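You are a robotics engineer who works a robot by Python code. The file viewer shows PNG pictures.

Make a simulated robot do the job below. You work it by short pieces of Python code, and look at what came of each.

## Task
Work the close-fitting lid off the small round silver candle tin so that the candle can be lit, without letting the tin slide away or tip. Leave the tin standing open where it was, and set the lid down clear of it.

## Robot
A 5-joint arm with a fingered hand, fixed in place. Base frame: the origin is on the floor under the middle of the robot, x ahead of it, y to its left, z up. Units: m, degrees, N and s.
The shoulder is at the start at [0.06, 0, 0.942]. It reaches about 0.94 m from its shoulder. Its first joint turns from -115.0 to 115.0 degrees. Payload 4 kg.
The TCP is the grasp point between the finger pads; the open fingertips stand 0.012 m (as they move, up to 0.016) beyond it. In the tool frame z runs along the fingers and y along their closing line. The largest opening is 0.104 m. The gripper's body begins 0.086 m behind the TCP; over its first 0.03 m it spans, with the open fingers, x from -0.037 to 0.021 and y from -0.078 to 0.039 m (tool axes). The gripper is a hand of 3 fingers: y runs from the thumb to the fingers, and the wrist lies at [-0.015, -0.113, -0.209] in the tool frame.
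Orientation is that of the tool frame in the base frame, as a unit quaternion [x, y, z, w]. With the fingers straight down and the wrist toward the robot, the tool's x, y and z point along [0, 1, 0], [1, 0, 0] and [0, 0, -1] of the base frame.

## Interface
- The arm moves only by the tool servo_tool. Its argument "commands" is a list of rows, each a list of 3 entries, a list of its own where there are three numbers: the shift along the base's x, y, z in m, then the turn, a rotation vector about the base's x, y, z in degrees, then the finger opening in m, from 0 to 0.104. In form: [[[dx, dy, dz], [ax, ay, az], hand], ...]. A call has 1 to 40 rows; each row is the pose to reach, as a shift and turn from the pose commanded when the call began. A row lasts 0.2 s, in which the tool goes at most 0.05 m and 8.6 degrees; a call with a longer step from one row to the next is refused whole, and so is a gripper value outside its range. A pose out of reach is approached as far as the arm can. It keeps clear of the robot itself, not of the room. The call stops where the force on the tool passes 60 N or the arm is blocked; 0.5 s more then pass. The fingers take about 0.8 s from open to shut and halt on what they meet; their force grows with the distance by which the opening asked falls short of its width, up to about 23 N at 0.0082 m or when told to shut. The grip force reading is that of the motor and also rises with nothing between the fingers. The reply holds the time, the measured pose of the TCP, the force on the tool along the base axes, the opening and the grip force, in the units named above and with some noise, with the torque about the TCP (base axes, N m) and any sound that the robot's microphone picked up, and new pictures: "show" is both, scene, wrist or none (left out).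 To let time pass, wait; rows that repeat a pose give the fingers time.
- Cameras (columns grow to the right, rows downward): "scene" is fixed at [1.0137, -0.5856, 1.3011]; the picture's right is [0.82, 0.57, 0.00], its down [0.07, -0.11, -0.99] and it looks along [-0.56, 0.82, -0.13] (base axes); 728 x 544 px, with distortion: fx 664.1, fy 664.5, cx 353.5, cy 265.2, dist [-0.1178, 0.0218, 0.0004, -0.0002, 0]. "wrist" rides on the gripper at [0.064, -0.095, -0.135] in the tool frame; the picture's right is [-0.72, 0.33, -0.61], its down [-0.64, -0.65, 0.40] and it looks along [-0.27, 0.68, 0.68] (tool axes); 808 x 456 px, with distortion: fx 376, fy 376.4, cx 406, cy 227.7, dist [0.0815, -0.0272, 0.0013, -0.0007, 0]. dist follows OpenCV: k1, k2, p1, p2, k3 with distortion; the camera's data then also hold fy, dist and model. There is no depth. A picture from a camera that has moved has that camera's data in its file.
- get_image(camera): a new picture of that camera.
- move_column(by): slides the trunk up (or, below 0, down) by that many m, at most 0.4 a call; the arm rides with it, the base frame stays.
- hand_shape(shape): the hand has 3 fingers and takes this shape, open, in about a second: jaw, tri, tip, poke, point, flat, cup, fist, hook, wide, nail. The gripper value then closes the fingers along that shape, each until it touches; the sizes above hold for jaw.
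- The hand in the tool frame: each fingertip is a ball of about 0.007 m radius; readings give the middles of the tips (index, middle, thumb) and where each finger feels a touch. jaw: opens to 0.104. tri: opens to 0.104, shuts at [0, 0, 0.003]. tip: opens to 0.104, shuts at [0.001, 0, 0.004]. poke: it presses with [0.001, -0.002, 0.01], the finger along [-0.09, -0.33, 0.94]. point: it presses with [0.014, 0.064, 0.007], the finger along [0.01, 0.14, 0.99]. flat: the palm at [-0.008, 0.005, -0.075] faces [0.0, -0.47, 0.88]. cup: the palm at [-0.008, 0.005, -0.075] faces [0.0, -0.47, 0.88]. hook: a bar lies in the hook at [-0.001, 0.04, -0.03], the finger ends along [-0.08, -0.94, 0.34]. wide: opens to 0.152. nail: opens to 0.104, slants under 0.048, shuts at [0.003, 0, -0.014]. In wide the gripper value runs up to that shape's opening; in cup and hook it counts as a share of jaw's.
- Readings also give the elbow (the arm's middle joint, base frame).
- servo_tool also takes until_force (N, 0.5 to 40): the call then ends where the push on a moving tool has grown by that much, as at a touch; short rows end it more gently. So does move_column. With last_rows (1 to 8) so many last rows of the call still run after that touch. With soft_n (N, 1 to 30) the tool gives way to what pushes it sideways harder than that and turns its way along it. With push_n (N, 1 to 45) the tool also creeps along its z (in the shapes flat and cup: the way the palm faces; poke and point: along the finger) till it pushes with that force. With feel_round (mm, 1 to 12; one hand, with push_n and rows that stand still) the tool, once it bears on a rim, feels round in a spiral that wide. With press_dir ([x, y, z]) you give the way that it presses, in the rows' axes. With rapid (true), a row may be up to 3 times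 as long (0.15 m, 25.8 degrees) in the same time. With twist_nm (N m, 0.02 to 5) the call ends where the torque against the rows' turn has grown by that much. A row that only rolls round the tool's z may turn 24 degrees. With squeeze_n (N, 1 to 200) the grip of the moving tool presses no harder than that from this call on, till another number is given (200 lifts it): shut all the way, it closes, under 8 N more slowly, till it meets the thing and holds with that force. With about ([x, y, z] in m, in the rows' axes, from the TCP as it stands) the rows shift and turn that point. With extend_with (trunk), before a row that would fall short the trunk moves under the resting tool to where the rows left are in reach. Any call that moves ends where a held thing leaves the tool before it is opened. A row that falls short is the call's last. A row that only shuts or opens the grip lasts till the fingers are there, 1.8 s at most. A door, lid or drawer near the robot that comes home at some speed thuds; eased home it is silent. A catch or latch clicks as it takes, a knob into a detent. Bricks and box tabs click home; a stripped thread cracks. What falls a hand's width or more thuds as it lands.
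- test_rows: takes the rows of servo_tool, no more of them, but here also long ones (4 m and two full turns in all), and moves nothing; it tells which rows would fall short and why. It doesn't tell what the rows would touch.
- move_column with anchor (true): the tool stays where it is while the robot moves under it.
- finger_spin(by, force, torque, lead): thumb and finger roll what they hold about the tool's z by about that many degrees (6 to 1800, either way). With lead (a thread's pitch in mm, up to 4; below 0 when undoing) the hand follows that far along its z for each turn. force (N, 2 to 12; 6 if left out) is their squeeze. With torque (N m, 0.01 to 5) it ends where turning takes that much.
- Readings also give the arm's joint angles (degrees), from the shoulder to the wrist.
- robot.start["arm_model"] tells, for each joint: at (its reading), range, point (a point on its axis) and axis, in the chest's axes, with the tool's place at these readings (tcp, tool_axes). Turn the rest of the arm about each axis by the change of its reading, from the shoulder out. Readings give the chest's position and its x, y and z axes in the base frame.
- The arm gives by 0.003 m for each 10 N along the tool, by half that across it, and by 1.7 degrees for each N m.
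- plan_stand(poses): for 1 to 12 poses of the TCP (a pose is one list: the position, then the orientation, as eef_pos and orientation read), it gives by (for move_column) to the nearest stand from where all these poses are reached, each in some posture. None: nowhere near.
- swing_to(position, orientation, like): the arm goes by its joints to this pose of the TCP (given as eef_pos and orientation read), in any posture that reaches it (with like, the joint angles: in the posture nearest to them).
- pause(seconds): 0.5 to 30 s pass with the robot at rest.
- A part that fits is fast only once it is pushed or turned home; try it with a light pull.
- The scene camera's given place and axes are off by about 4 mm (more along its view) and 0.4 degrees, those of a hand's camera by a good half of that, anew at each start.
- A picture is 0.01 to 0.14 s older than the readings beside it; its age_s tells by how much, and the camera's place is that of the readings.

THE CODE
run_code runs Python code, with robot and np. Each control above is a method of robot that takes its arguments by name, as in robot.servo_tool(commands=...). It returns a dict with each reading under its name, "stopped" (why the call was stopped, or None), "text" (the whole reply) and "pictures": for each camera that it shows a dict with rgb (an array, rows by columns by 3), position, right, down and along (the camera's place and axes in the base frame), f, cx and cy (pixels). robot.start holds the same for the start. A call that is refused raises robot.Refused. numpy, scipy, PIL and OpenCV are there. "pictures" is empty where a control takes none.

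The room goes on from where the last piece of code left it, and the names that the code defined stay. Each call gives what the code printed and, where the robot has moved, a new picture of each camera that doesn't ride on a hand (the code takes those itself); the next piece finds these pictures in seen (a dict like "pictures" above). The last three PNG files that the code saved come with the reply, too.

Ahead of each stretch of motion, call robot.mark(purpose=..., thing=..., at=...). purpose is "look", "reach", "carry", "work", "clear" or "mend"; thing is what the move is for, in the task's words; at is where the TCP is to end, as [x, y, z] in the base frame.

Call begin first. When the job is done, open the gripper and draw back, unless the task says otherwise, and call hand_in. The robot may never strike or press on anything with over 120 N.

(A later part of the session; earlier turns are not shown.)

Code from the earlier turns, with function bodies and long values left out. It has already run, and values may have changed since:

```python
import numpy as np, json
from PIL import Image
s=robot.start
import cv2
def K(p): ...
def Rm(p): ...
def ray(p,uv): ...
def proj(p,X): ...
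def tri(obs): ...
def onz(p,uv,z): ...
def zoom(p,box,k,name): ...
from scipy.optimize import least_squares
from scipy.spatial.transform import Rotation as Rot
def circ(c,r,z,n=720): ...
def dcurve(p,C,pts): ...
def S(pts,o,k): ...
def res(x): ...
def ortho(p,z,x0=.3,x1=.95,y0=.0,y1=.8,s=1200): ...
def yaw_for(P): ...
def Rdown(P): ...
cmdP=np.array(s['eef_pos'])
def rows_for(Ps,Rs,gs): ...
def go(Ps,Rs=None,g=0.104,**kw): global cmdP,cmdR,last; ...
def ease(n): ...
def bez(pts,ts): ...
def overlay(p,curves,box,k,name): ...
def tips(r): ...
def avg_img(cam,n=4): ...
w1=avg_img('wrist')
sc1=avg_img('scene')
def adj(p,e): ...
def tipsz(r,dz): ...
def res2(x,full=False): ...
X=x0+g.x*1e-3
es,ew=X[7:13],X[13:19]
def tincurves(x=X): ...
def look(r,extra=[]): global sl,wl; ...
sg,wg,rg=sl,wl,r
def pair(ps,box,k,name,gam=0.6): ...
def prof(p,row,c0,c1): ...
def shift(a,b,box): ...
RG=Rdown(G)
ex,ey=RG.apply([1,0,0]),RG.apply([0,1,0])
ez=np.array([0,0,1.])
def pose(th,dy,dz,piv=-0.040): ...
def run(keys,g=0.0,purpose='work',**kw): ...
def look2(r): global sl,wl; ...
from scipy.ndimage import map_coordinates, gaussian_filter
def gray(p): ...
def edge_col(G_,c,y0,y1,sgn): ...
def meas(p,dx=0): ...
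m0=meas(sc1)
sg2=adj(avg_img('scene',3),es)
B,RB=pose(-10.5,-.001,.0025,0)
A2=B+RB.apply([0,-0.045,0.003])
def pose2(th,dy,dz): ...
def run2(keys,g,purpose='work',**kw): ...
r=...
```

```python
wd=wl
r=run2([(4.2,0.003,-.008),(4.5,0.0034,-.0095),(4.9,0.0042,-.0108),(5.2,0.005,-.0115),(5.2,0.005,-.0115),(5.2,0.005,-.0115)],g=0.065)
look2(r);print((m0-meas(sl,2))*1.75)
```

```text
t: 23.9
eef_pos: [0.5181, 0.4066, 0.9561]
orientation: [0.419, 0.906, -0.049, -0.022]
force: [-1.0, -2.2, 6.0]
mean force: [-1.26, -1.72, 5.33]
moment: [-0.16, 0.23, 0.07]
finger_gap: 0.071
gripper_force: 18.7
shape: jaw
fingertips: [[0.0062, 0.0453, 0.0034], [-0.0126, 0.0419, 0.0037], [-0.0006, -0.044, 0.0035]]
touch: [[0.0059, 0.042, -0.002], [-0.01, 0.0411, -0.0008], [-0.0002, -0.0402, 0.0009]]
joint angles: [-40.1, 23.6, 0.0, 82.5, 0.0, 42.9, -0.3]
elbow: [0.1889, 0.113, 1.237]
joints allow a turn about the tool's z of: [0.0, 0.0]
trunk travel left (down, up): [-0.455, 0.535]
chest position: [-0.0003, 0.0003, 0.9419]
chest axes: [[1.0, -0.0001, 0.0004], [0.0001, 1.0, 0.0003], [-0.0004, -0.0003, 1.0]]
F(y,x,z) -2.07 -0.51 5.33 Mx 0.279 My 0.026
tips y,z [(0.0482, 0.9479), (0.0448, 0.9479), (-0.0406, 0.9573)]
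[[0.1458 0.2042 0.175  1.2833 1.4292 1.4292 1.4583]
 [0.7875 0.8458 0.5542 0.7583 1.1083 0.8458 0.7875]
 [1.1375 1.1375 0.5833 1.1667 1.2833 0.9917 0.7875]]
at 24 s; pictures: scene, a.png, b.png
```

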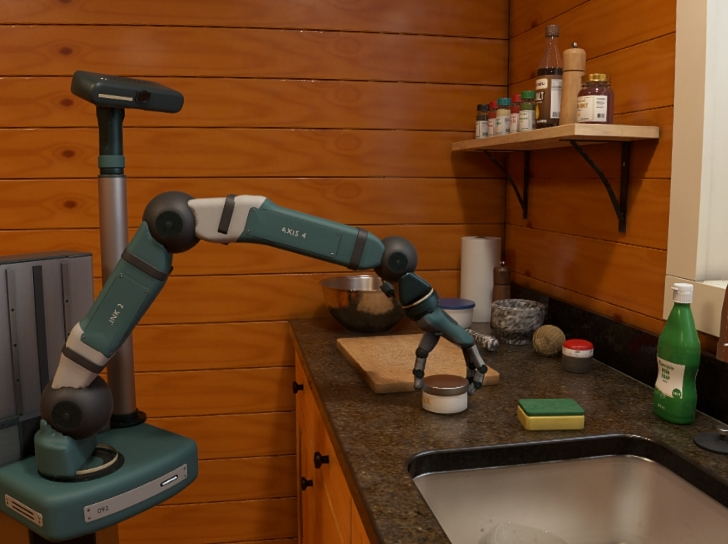

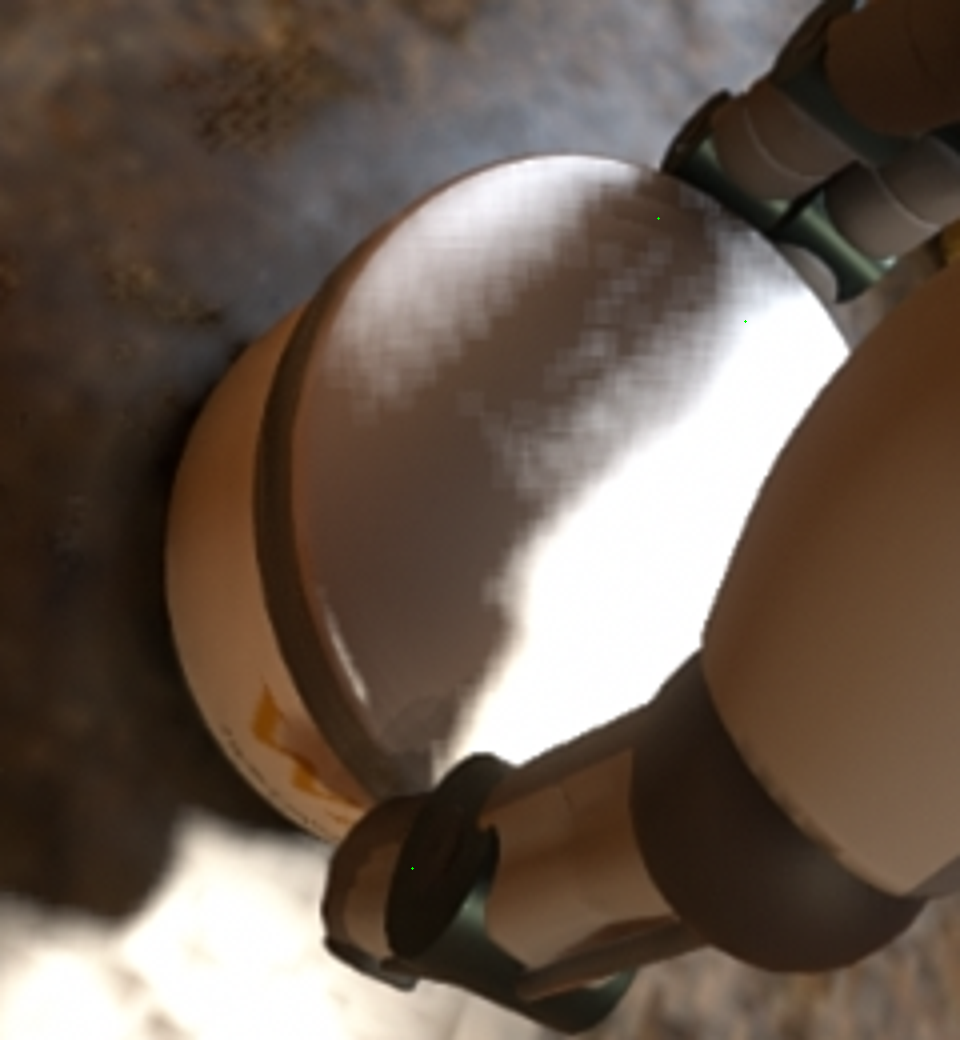

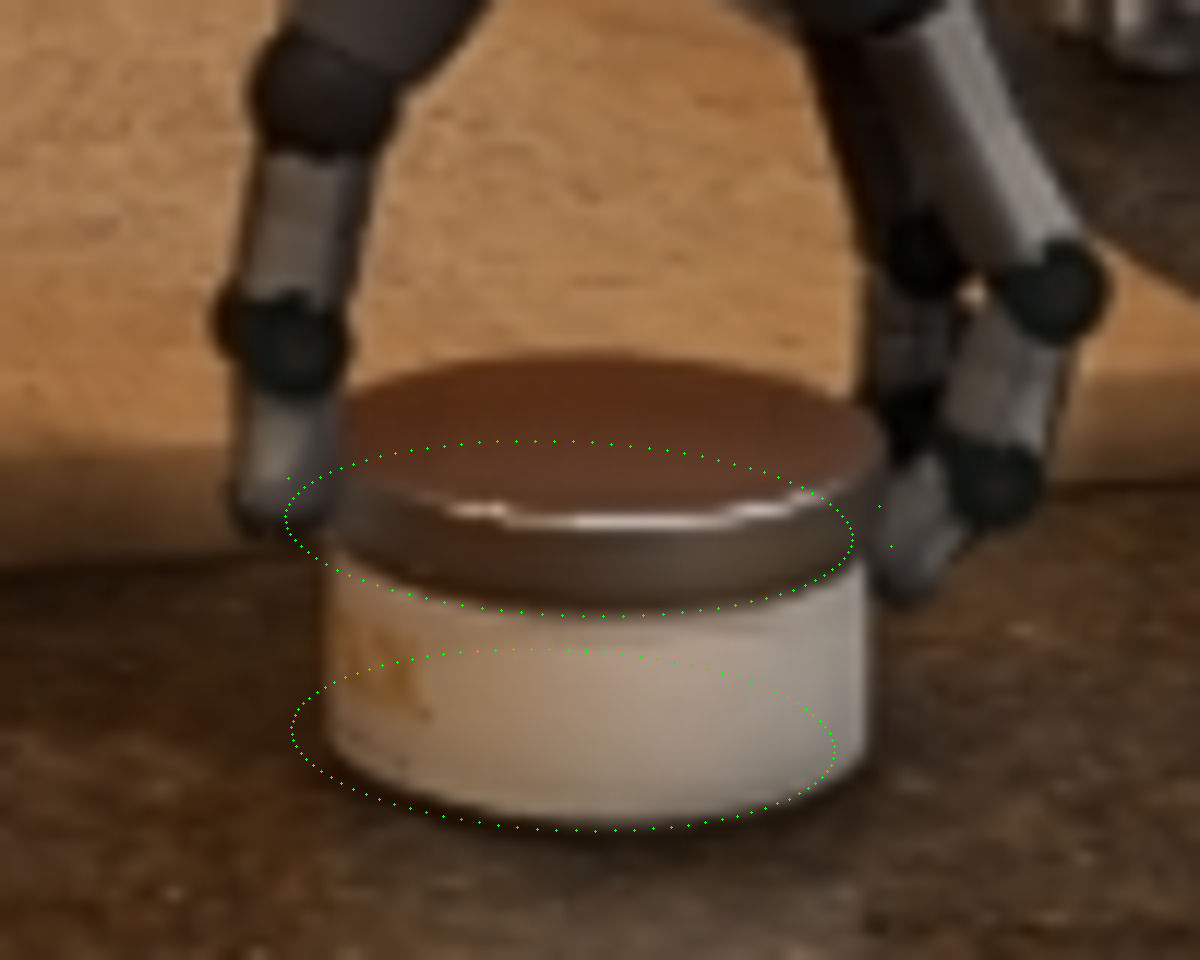

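```python
r=run([(-5.3,.004,-.004,0),(-2.5,.0045,-.006,0),(0,.0048,-.008,0)],g=[.094,.1,.104],purpose='mend')
q=robot.hand_shape(shape='wide'); print(q['text'])
r=run([(0,.0048,-.008,0)],g=.092,purpose='reach')
print(tips(r)); print([(t-np.r_[X[:2],0])@ey for t in tips(r)])
look2(r);print((m0-meas(sl,2.5))*1.75)
```

```text
t: 26.4
eef_pos: [0.5199, 0.4056, 0.9504]
orientation: [0.421, 0.907, -0.002, -0.001]
force: [-0.2, -0.5, 0.7]
moment: [0.01, 0.01, -0.01]
finger_gap: 0.0992
gripper_force: 0.1
shape: jaw
fingertips: [[0.0062, 0.058, 0.0036], [-0.0114, 0.0589, 0.0043], [-0.0001, -0.0607, 0.0024]]
joint angles: [-40.1, 20.4, 0.0, 89.7, 0.0, 33.1, 0.0]
elbow: [0.177, 0.0994, 1.2472]
joints allow a turn about the tool's z of: [0.0, 0.0]
trunk travel left (down, up): [-0.455, 0.535]
chest position: [-0.0001, 0.0006, 0.9419]
chest axes: [[1.0, 0.0, 0.0001], [0.0, 1.0, -0.0001], [-0.0001, 0.0001, 1.0]]
F(y,x,z) -0.47 -0.25 0.7 Mx 0.001 My 0.014
t: 27.2
eef_pos: [0.5201, 0.4058, 0.9503]
orientation: [0.421, 0.907, -0.002, -0.001]
force: [-0.1, -0.1, 0.4]
moment: [0.01, 0.02, -0.05]
finger_gap: 0.1504
gripper_force: 0.0
shape: wide
fingertips: [[0.0049, 0.0799, -0.012], [-0.0115, 0.0821, -0.0135], [-0.0008, -0.0826, -0.0134]]
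joint angles: [-40.1, 20.5, 0.0, 89.6, 0.0, 33.1, 0.0]
elbow: [0.1756, 0.0994, 1.2507]
trunk travel left (down, up): [-0.455, 0.535]
chest position: [-0.0, 0.0007, 0.9419]
chest axes: [[1.0, 0.0, 0.0], [0.0, 1.0, -0.0002], [0.0, 0.0002, 1.0]]
t: 29.0
eef_pos: [0.5202, 0.4058, 0.9502]
orientation: [0.421, 0.907, -0.002, -0.001]
force: [-0.6, 0.2, 0.5]
mean force: [0.28, 0.22, 0.05]
moment: [-0.01, -0.01, -0.03]
finger_gap: 0.0926
gripper_force: 0.0
shape: wide
fingertips: [[0.0054, 0.0529, 0.0041], [-0.0115, 0.0535, 0.0037], [0.0001, -0.0537, 0.0033]]
joint angles: [-40.1, 20.5, 0.0, 89.6, 0.0, 33.1, 0.0]
elbow: [0.1756, 0.0994, 1.2507]
joints allow a turn about the tool's z of: [0.0, 0.0]
trunk travel left (down, up): [-0.455, 0.535]
chest position: [-0.0, 0.0007, 0.9419]
chest axes: [[1.0, 0.0, 0.0], [0.0, 1.0, -0.0002], [0.0, 0.0002, 1.0]]
F(y,x,z) 0.36 -0.01 0.05 Mx -0.001 My -0.014
[[0.5571 0.4441 0.9459]
 [0.5685 0.4315 0.9463]
 [0.4791 0.3712 0.9471]]
[np.float64(0.05747826099446389), np.float64(0.05812439471932317), np.float64(-0.04910282020999078)]
[[ 0.6125  0.4375  0.1458  0.0875  0.175  -0.1458 -0.0583]
 [-0.2625  0.0292  0.1458  0.2333  0.5542  0.5542  0.6125]
 [-0.1167 -0.0583  0.0875  0.175   0.6708  0.7     1.1083]]
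at 29 s; pictures: scene, a.png, b.png
```

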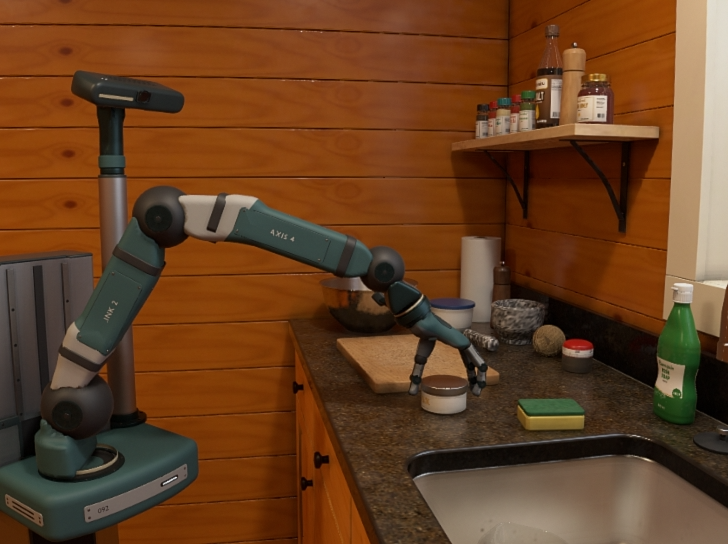

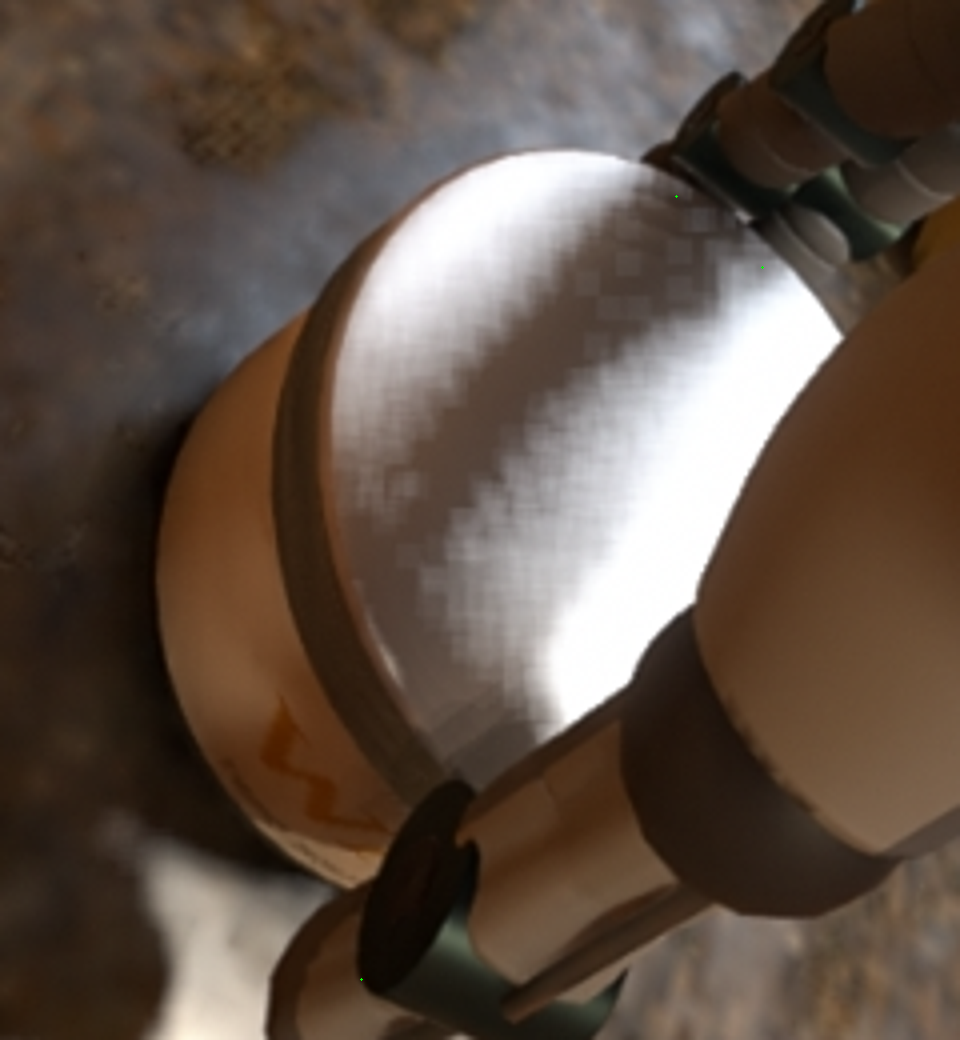

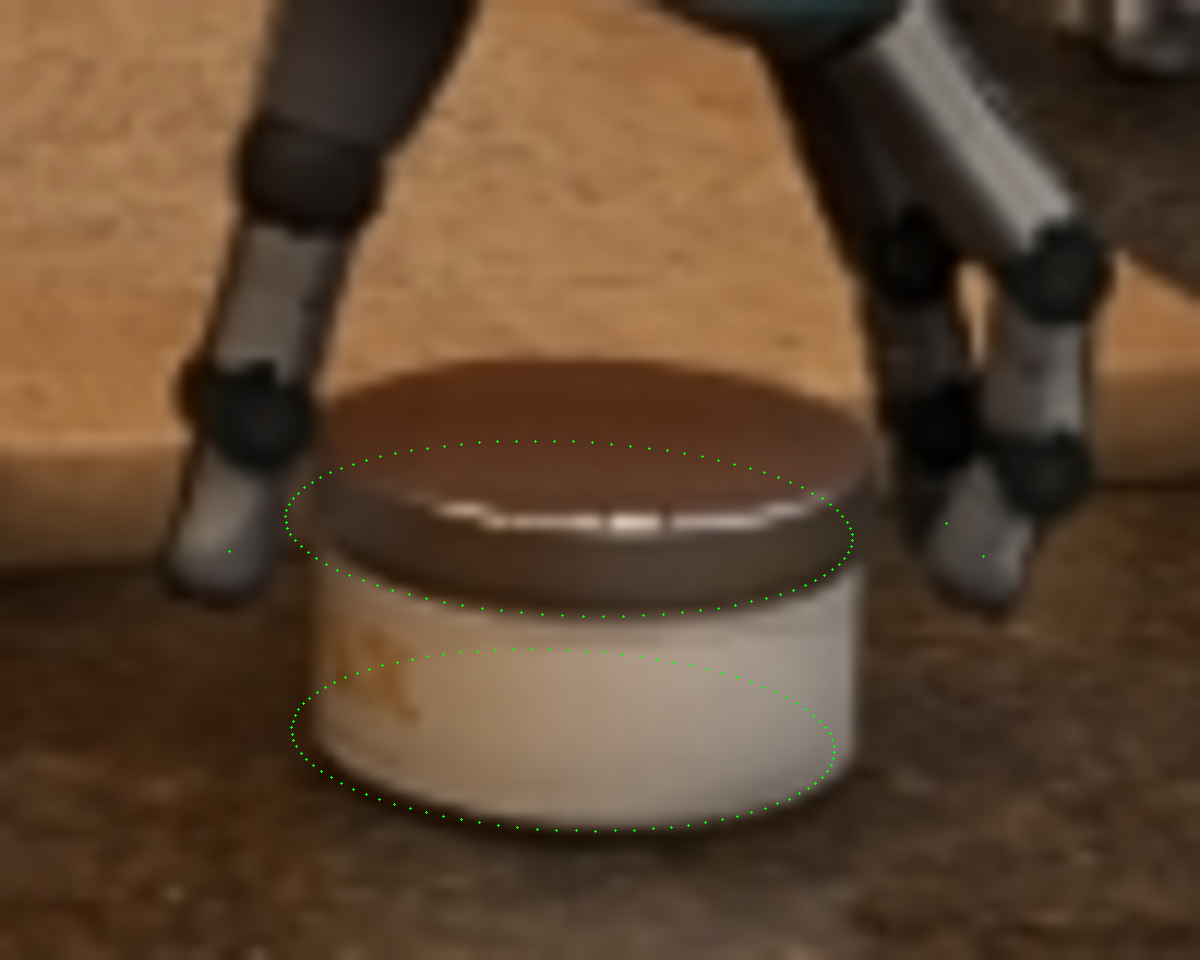

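```python
r=run([(1,.0048,-.008,0),(1,.0048,-.008,0),(1,.0046,-.0065,0),(1,.0044,-.005,0),(1,.0044,-.005,0),(1,.0044,-.005,0)],g=[.08,0,0,0,0,0],squeeze_n=200)
print(tips(r)); look2(r);print((m0-meas(sl,2))*1.75)
```

```text
t: 30.8
eef_pos: [0.5183, 0.4066, 0.9523]
orientation: [0.422, 0.906, 0.006, 0.004]
force: [-0.4, -1.1, -2.6]
mean force: [-0.18, -0.09, -1.42]
moment: [-0.02, 0.02, 0.0]
finger_gap: 0.0731
gripper_force: 23.3
shape: wide
fingertips: [[0.0064, 0.0424, 0.0037], [-0.0112, 0.0392, 0.004], [-0.0003, -0.0447, 0.0032]]
touch: [[0.0056, 0.0394, -0.0033], [-0.01, 0.0374, 0.0019], [0.0002, -0.0407, -0.0026]]
joint angles: [-40.1, 19.9, 0.0, 90.4, 0.0, 31.9, 0.0]
elbow: [0.1742, 0.0971, 1.2476]
joints allow a turn about the tool's z of: [0.0, 0.0]
trunk travel left (down, up): [-0.455, 0.535]
chest position: [-0.0, 0.0007, 0.9419]
chest axes: [[1.0, 0.0, -0.0001], [0.0, 1.0, -0.0002], [0.0001, 0.0002, 1.0]]
F(y,x,z) -0.2 0.05 -1.42 Mx 0.028 My -0.002
[[0.5467 0.4388 0.9492]
 [0.5556 0.4233 0.9489]
 [0.4843 0.3776 0.9485]]
[[4.8708 5.1333 5.1042 5.3667 5.7167 5.2792 4.9875]
 [3.15   3.325  2.8    2.8875 3.0917 3.3542 3.5583]
 [3.3833 3.5    3.5292 3.4125 3.7625 4.0542 4.375 ]]
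at 31 s; pictures: scene, a.png, b.png
```

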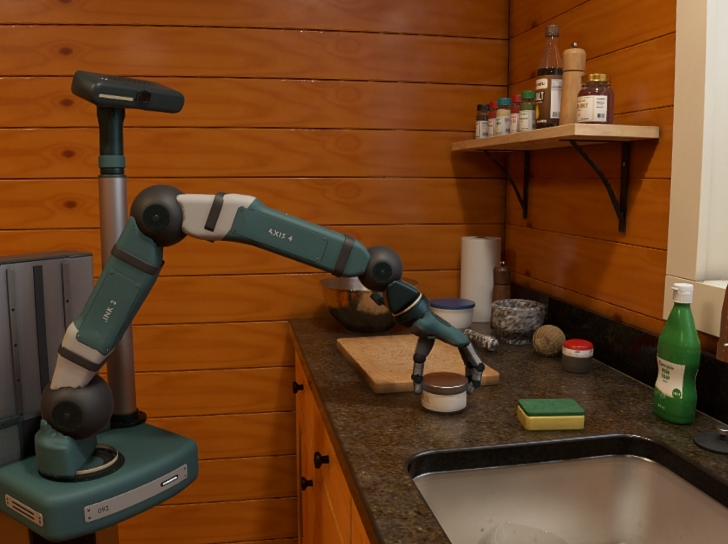

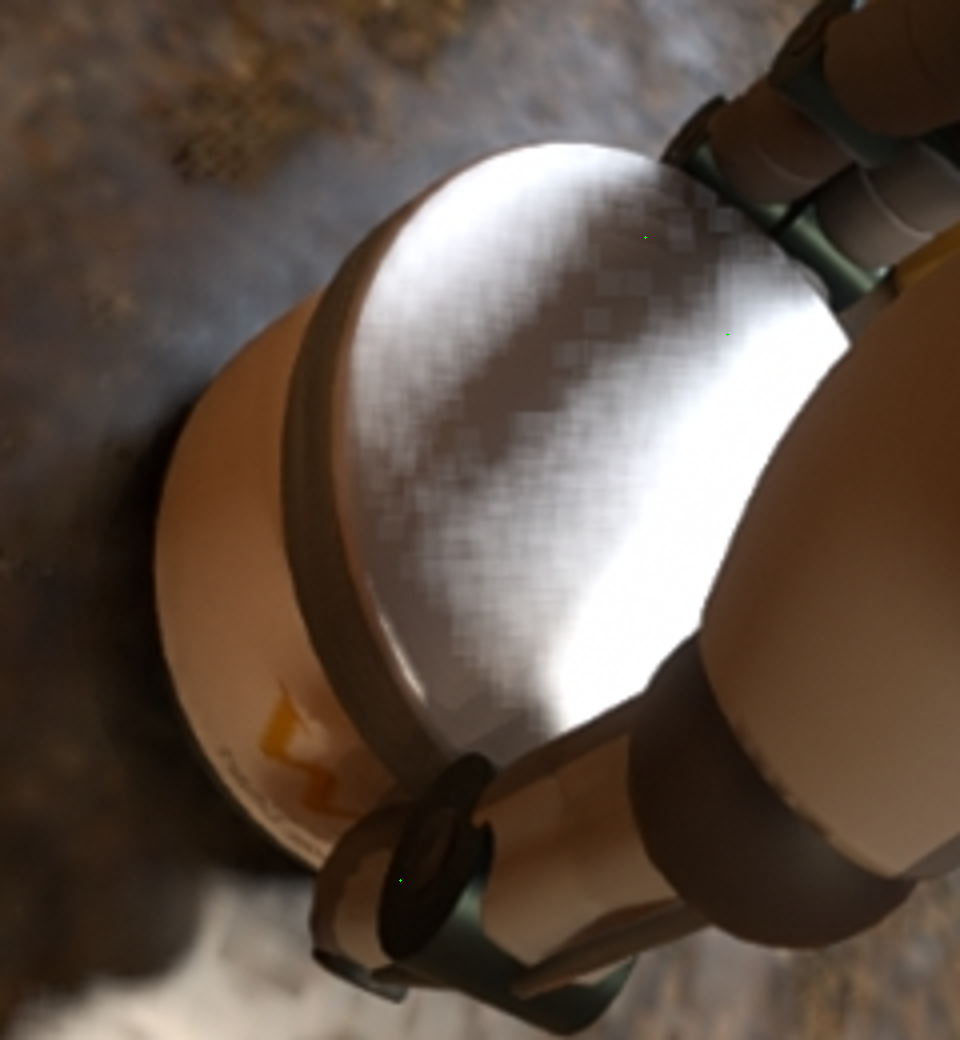

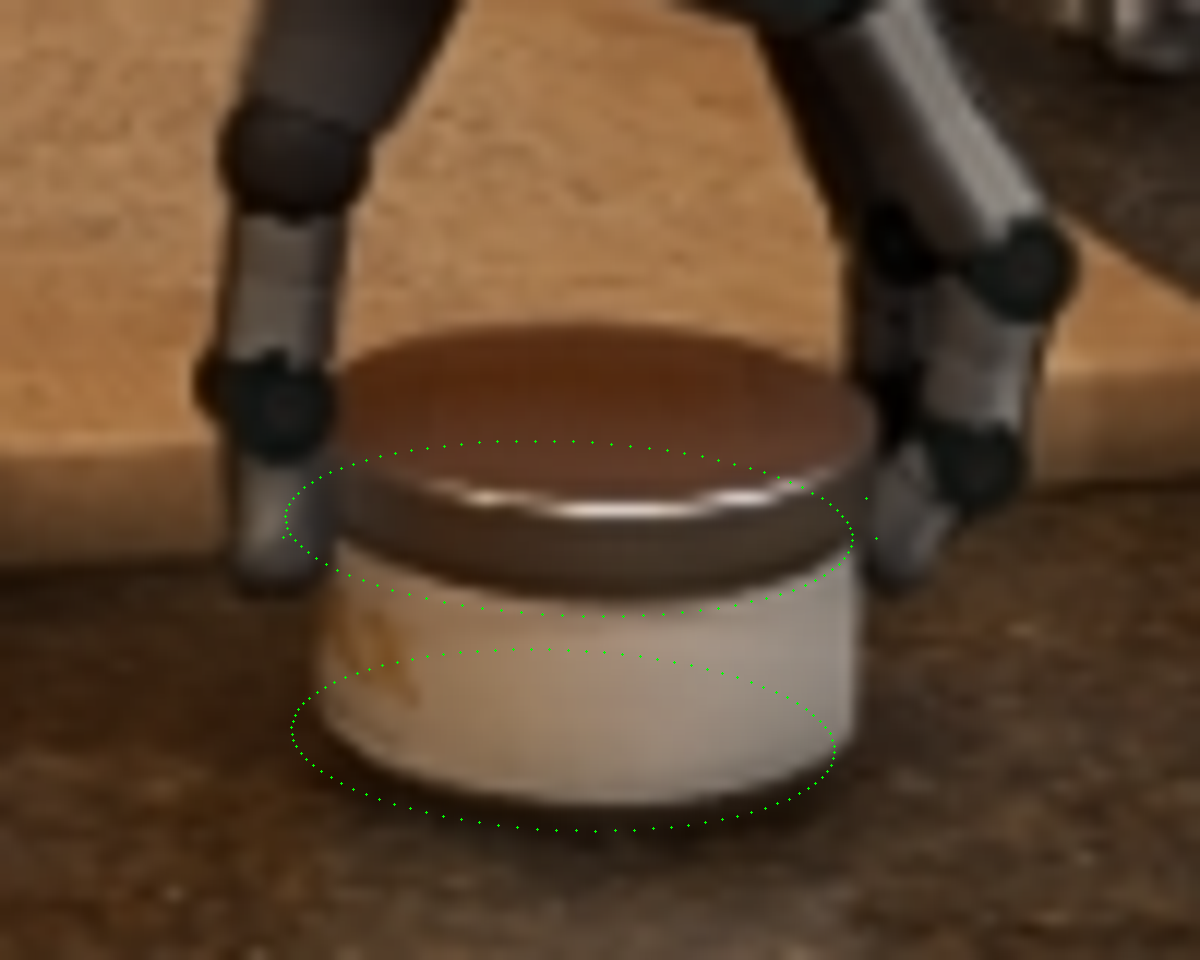

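```python
am=s['arm_model']; chest=np.array(s['chest position'])
act=[0,1,3,5,6]
U,_,Vt=np.linalg.svd(np.array(am['tool_axes']).T); T0=U@Vt
def fk(q):
    P=np.array(am['tcp'],float);R=T0.copy()
    for j,a in reversed(list(zip(act,q))):
        ax=np.array(am['axis'][j],float);ax/=np.linalg.norm(ax);Q=Rot.from_rotvec(ax*np.radians(a-am['at'][j])).as_matrix();pt=np.array(am['point'][j])
        P=pt+Q@(P-pt);R=Q@R
    return P+chest,Rot.from_matrix(R)
qn=np.array(r['joint angles'])[act]; P_,R_=fk(qn); print(P_,r['eef_pos'],R_.as_quat(),r['orientation'])
def ik(P,roll,th=0,q0=None,pt=(0,0,0)):
    def e(q):
        p,R=fk(np.r_[q,roll]); return np.r_[(p+R.apply(pt)-P)*1000,np.degrees(np.arcsin(R.apply([0,1,0])[2]))-th]
    o=least_squares(e,qn[:4] if q0 is None else q0); q=np.r_[o.x,roll]; return q,*fk(q),o.cost
for ro in (-90,-75,-60,-45,-30,-15,0,15,30,45,60,75,90):
    q,p,R,c=ik(np.array([.519,.405,.95]),ro)
    y=R.apply([0,1,0]);x=R.apply([1,0,0])
    print(ro,q.round(1),'yaw',np.degrees(np.arctan2(y[1],y[0])).round(1),'psi(x up)',np.degrees(np.arcsin(x[2])).round(1),'wrist',(p+R.apply([-.015,-.113,-.209])).round(3),'cam',(p+R.apply([.064,-.095,-.135])).round(3),round(c,4))
```

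```text
[0.5189 0.4067 0.9528] [0.5183, 0.4066, 0.9523] [0.4218 0.9067 0.0064 0.0029] [0.422, 0.906, 0.006, 0.004]
-90 [-44.7  20.8 127.2 -58.  -90. ] yaw 97.7 psi(x up) -90.0 wrist [0.327 0.265 0.965] cam [0.398 0.293 0.886] 0.0
-75 [-44.2  12.9 120.3 -24.2 -75. ] yaw 94.7 psi(x up) -66.0 wrist [0.344 0.277 1.049] cam [0.378 0.298 0.946] 0.0
-60 [-43.5  13.  109.4   1.2 -60. ] yaw 87.3 psi(x up) -46.2 wrist [0.373 0.299 1.106] cam [0.373 0.317 0.997] 0.0
-45 [-42.7  15.9 100.   17.3 -45. ] yaw 77.1 psi(x up) -31.0 wrist [0.401 0.316 1.137] cam [0.376 0.34  1.033] 0.0
-30 [-41.8  18.6  93.6  26.8 -30. ] yaw 65.3 psi(x up) -19.2 wrist [0.422 0.325 1.152] cam [0.384 0.362 1.057] 0.0
-15 [-40.9  20.1  90.4  31.6 -15. ] yaw 52.8 psi(x up) -9.2 wrist [0.436 0.326 1.159] cam [0.394 0.381 1.073] 0.0
0 [-40.   20.3  90.1  32.7   0. ] yaw 40.0 psi(x up) 0.0 wrist [0.442 0.321 1.159] cam [0.405 0.393 1.085] 0.0
15 [-39.2  19.2  92.5  30.4  15. ] yaw 27.2 psi(x up) 9.2 wrist [0.441 0.311 1.154] cam [0.415 0.399 1.093] 0.0
30 [-38.5  17.1  97.3  24.5  30. ] yaw 15.0 psi(x up) 19.2 wrist [0.431 0.296 1.142] cam [0.423 0.396 1.099] 0.0
45 [-38.1  14.4 104.7  14.1  45. ] yaw 3.7 psi(x up) 31.0 wrist [0.414 0.277 1.121] cam [0.425 0.384 1.099] 0.0
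60 [-37.8  12.5 114.1  -3.   60. ] yaw -5.9 psi(x up) 46.2 wrist [0.39  0.256 1.084] cam [0.419 0.362 1.09 ] 0.0
75 [-37.8  14.7 123.6 -29.3  75. ] yaw -12.6 psi(x up) 66.0 wrist [0.366 0.237 1.021] cam [0.405 0.331 1.063] 0.0
90 [-38.1  25.4 127.3 -62.6  90. ] yaw -14.9 psi(x up) 90.0 wrist [0.356 0.232 0.935] cam [0.392 0.299 1.014] 0.0
at 31 s; pictures: none, as the robot has not moved
```

```python
r=run([(.5,.0025,-.0065,0),(0,.0012,-.0095,0),(0,.0012,-.0095,0),(0,.0012,-.003,0),(0,.0012,.0025,0),(0,.0012,.0025,0),(0,.0012,.0025,0)],g=[0,0,.088,.088,.088,.08,0],purpose='mend')
wt0=adj(avg_img('wrist',2),ew);st0=adj(avg_img('scene',4),es)
Pc=cmdP.copy(); piv=(-.001,0,0.003); C0=Pc+RG.apply(piv)
def run3(keys,g=0.0,purpose='work',**kw):
    pr=[ik(C0+dy*ey+dz*ez,ro,th,pt=piv)[1:3] for ro,th,dy,dz in keys]
    robot.mark(purpose=purpose,thing='lid of the candle tin',at=pr[-1][0].tolist())
    r=go([a for a,b in pr],[b for a,b in pr],g=g,**kw)
    print('tips',tips(r)); return r
r=run3([(0,0,0,-.003),(1,0,0,-.005),(4,0,0,-.0055),(8,0,0,-.0055),(12,0,0,-.0055),(14,0,0,-.0055),(14,0,0,-.0055),(14,0,0,-.0055)])
look2(r); pair([st0,sl],(410,365,475,420),10,'c.png',0.7)
```

```text
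t: 34.0
eef_pos: [0.5168, 0.4041, 0.9597]
orientation: [0.422, 0.906, 0.0, -0.001]
force: [0.0, 1.4, -0.2]
mean force: [-0.36, -0.57, 0.16]
moment: [0.01, -0.02, 0.02]
finger_gap: 0.0826
gripper_force: 22.7
shape: wide
fingertips: [[0.0059, 0.0465, 0.0044], [-0.0107, 0.0461, 0.0044], [-0.0001, -0.0439, 0.0048]]
touch: [[0.0062, 0.0417, 0.0054], [-0.0097, 0.0411, 0.0043], [-0.0005, -0.0393, 0.0025]]
joint angles: [-40.1, 19.5, 0.0, 89.4, 0.0, 34.1, 0.0]
elbow: [0.1734, 0.0949, 1.2466]
joints allow a turn about the tool's z of: [0.0, 0.0]
trunk travel left (down, up): [-0.455, 0.535]
chest position: [0.0001, 0.0007, 0.9419]
chest axes: [[1.0, 0.0, -0.0001], [0.0, 1.0, -0.0002], [0.0001, 0.0002, 1.0]]
F(y,x,z) -0.64 -0.2 0.16 Mx -0.022 My -0.005
t: 35.7
eef_pos: [0.5172, 0.4029, 0.9587]
orientation: [0.511, 0.857, 0.039, -0.061]
force: [-0.7, 0.1, 5.6]
mean force: [0.28, -0.59, 6.4]
moment: [-0.07, 0.02, 0.09]
finger_gap: 0.0803
gripper_force: 23.1
shape: wide
fingertips: [[0.0063, 0.045, 0.0046], [-0.0112, 0.0456, 0.0041], [-0.0001, -0.0439, 0.0048]]
touch: [[0.0059, 0.0417, 0.0043], [-0.0099, 0.0418, 0.0037], [0.0013, -0.0401, 0.004]]
joint angles: [-39.2, 18.5, 0.0, 91.9, 0.0, 31.6, 13.5]
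elbow: [0.1694, 0.092, 1.2502]
joints allow a turn about the tool's z of: [0.0, 0.0]
trunk travel left (down, up): [-0.455, 0.535]
chest position: [-0.0003, 0.0003, 0.9419]
chest axes: [[1.0, -0.0001, 0.0003], [0.0001, 1.0, 0.0002], [-0.0003, -0.0002, 1.0]]
tips [[0.5535 0.4304 0.9553]
 [0.5623 0.4153 0.9532]
 [0.4783 0.3826 0.9537]]
at 36 s; pictures: scene, a.png, b.png, c.png
```

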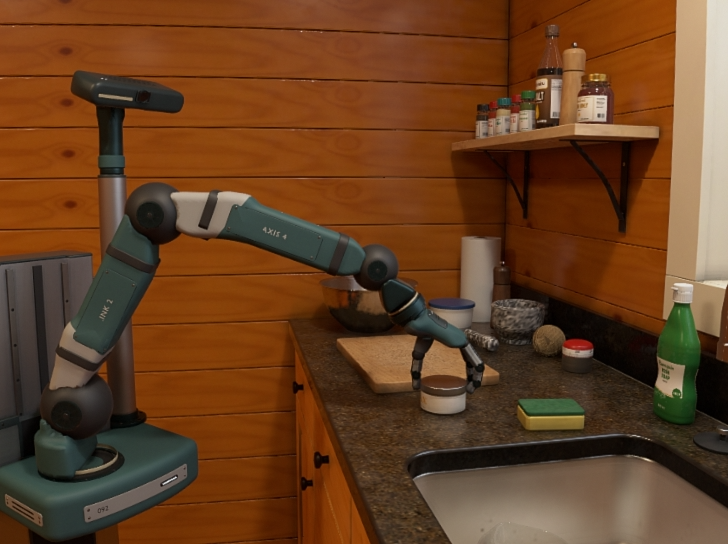

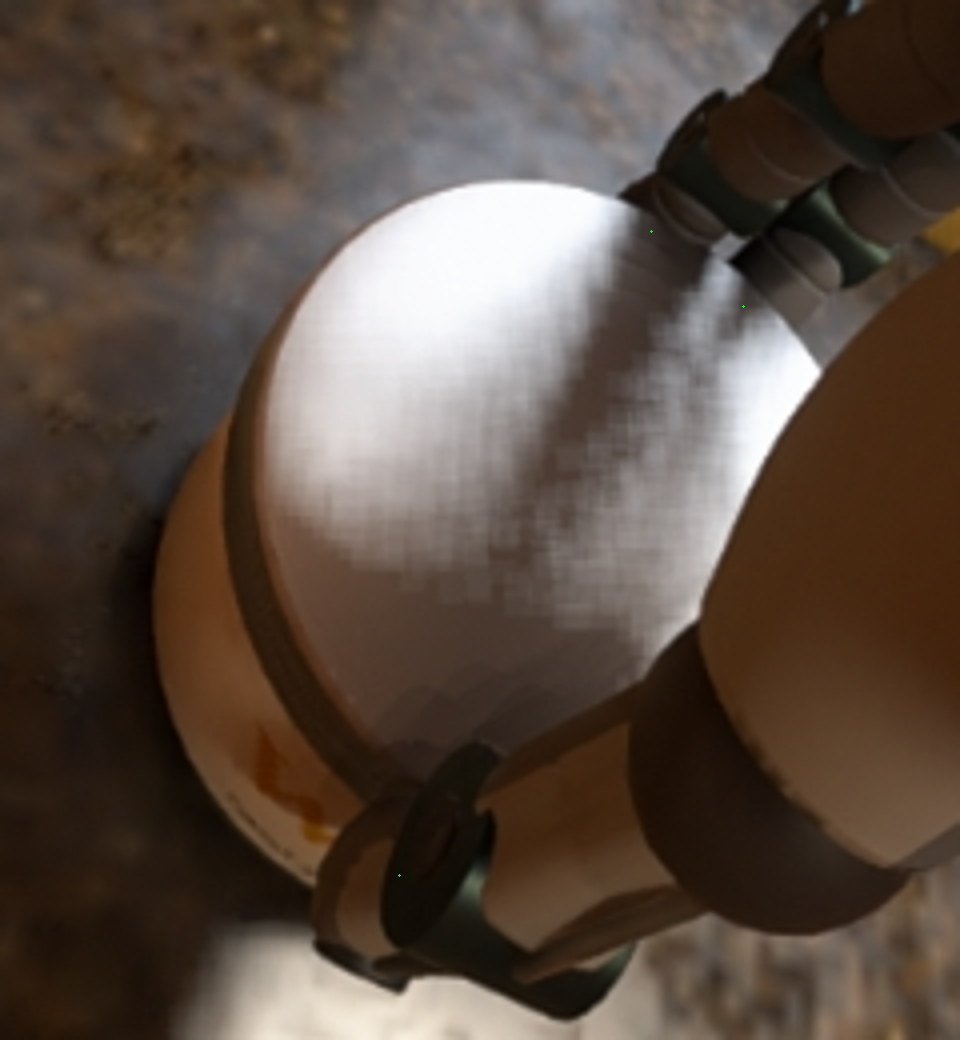

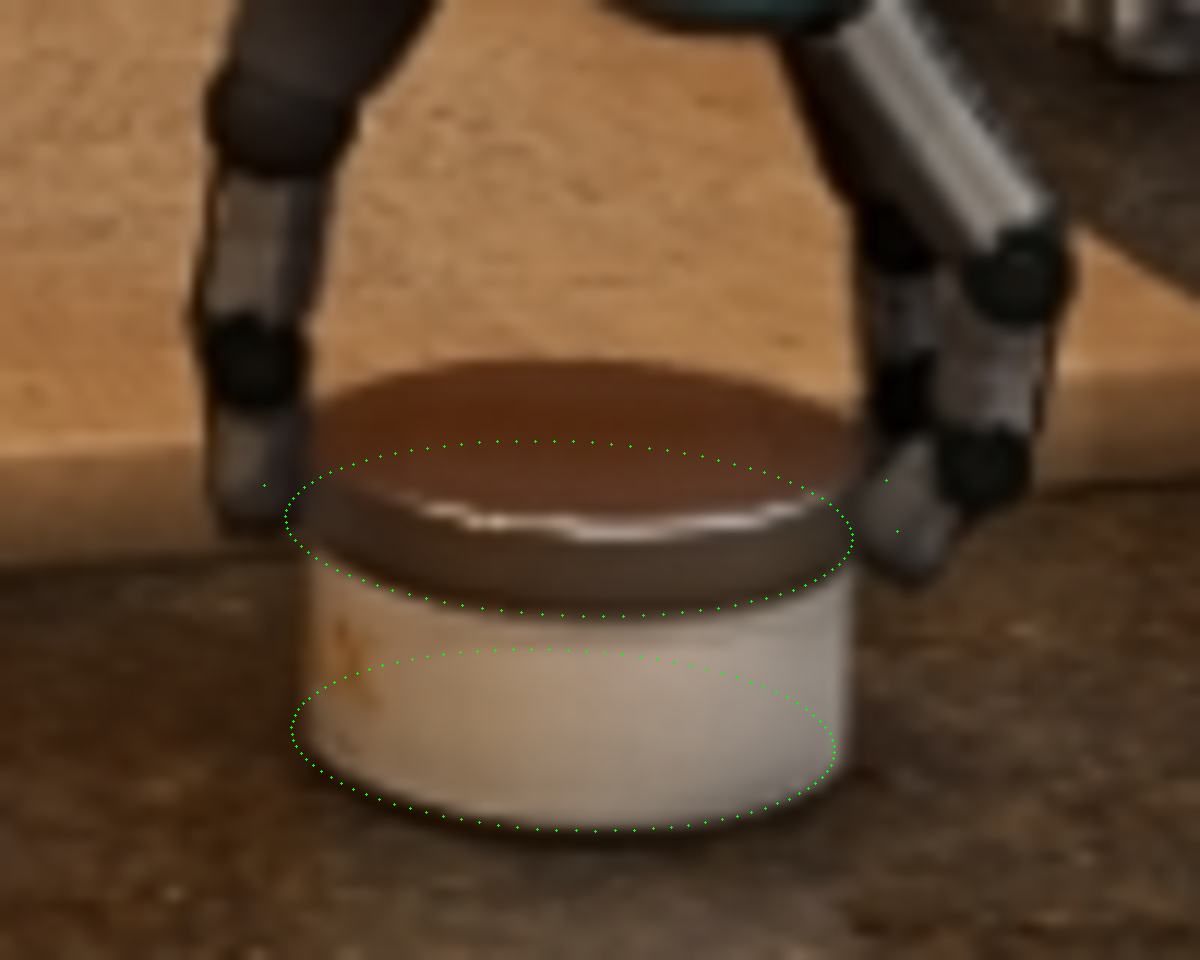

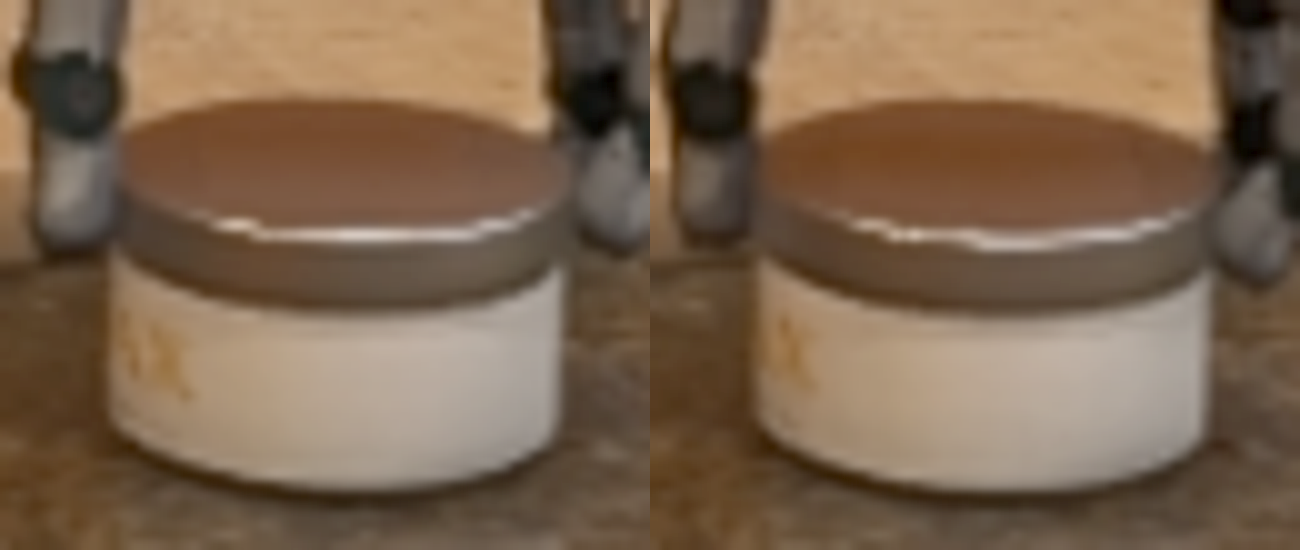

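```python
wt1,st1=wl,sl
def fitc(p):
    # fit centre by skirt lower edge + top outline using gradient maximisation
    G_=gaussian_filter(np.log(p['rgb'].astype(float).mean(2)+5),0.7)
    from scipy.optimize import minimize
    def sc(c):
        a=np.radians(np.arange(125,205,2));t=0
        for R,z,sg_ in ((X[3],X[4],1),(X[6],X[5],-1)):
            f_=lambda rr: map_coordinates(G_,proj(p,np.c_[c[0]+rr*np.cos(a),c[1]+rr*np.sin(a),np.full(len(a),z)])[:,::-1].T,order=1)
            t+=sg_*np.mean(f_(R+.0005)-f_(R-.0005))
        return -t
    best=min(((sc((X[0]+i*.0004,X[1]+j*.0004)),i,j) for i in range(-10,14) for j in range(-10,14)))
    return np.array([X[0]+best[1]*.0004,X[1]+best[2]*.0004])
def unwrap(p,c):
    a=np.radians(np.arange(140,240,0.1));z=np.arange(.965,.915,-.0002)
    A,Z=np.meshgrid(a,z);uv=proj(p,np.c_[c[0]+X[6]*np.cos(A.ravel()),c[1]+X[6]*np.sin(A.ravel()),Z.ravel()]).reshape(*A.shape,2).astype(np.float32)
    return (255*(cv2.remap(p['rgb'],uv[...,0],uv[...,1],cv2.INTER_CUBIC)/255.)**.6).astype(np.uint8)
ims=[]
for p in (adj(w1,ew),wt0,wt1):
    c=fitc(p);print(c-X[:2]);ims.append(unwrap(p,c))
Image.fromarray(np.vstack(ims)).save('a.png')
```

```text
[ 0.     -0.0004]
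[0.0032 0.004 ]
[0.0012 0.0012]
at 36 s; pictures: a.png
```

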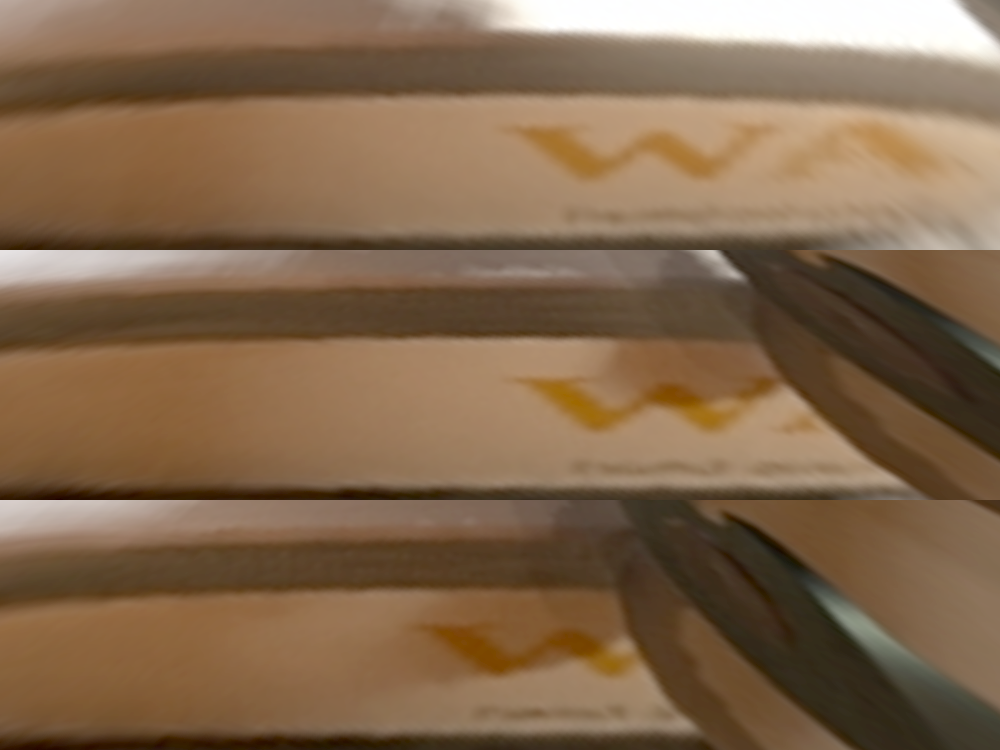

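```python
np.set_printoptions(precision=2,suppress=True,linewidth=150)
def vprof(p,cx):
    ys=np.arange(368,420,0.1); G_=p['rgb'].astype(float).mean(2)
    return ys,np.mean([map_coordinates(G_,[ys,np.full_like(ys,cx+k)],order=3) for k in np.arange(-3,4)],axis=0)
for nm,p,dx in (('start',sc1,0),('grip',sg,-.7),('lightgrip',sg2,1),('t0',st0,1.2),('t1',st1,1.2)):
    m=(m0-meas(p,dx))*1.75; print(nm,m.mean(1),(m[1]-m[2]).mean().round(2))
pair([sc1,sg2,st0,st1],(430,370,456,420),14,'a.png',0.8)
```

```text
start [0. 0. 0.] 0.0
grip [0.07 0.05 0.09] -0.04
lightgrip [0.22 0.32 0.35] -0.03
t0 [0.37 0.43 0.52] -0.09
t1 [0.06 0.07 0.07] 0.0
at 36 s; pictures: a.png
```

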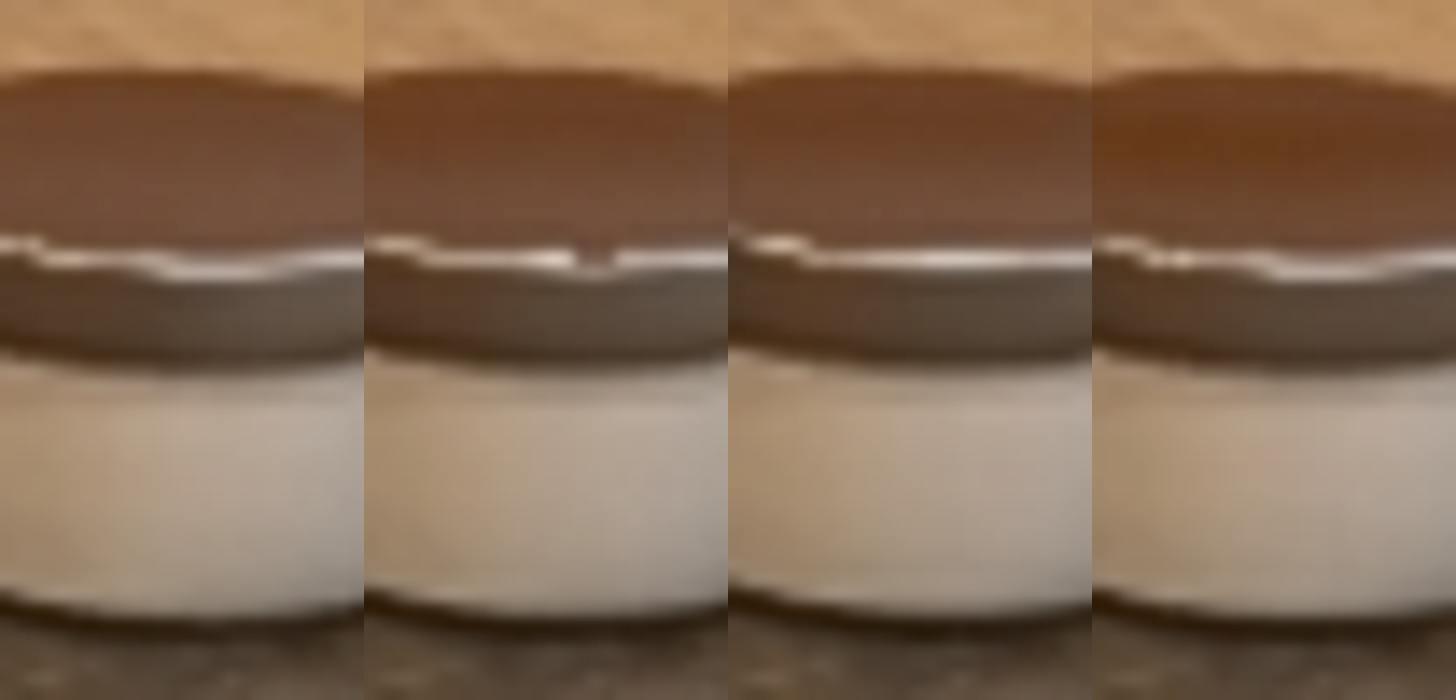

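```python
q=robot.pause(seconds=1.0); print(q['text'])
```

```text
t: 36.7
eef_pos: [0.5173, 0.4028, 0.9586]
orientation: [0.511, 0.857, 0.039, -0.061]
force: [0.1, -0.4, 6.3]
mean force: [0.24, -0.67, 6.69]
moment: [-0.09, 0.0, 0.12]
finger_gap: 0.0803
gripper_force: 23.4
shape: wide
fingertips: [[0.0054, 0.0456, 0.0049], [-0.0112, 0.0456, 0.0041], [-0.0001, -0.0439, 0.0048]]
touch: [[0.0068, 0.0421, 0.0035], [-0.0098, 0.0406, 0.0042], [0.0008, -0.0399, 0.0039]]
joint angles: [-39.2, 18.5, 0.0, 91.9, 0.0, 31.6, 13.5]
elbow: [0.1694, 0.092, 1.2502]
trunk travel left (down, up): [-0.455, 0.535]
chest position: [-0.0003, 0.0003, 0.9419]
chest axes: [[1.0, 0.0, 0.0003], [0.0, 1.0, 0.0002], [-0.0003, -0.0002, 1.0]]
at 37 s; pictures: scene
```

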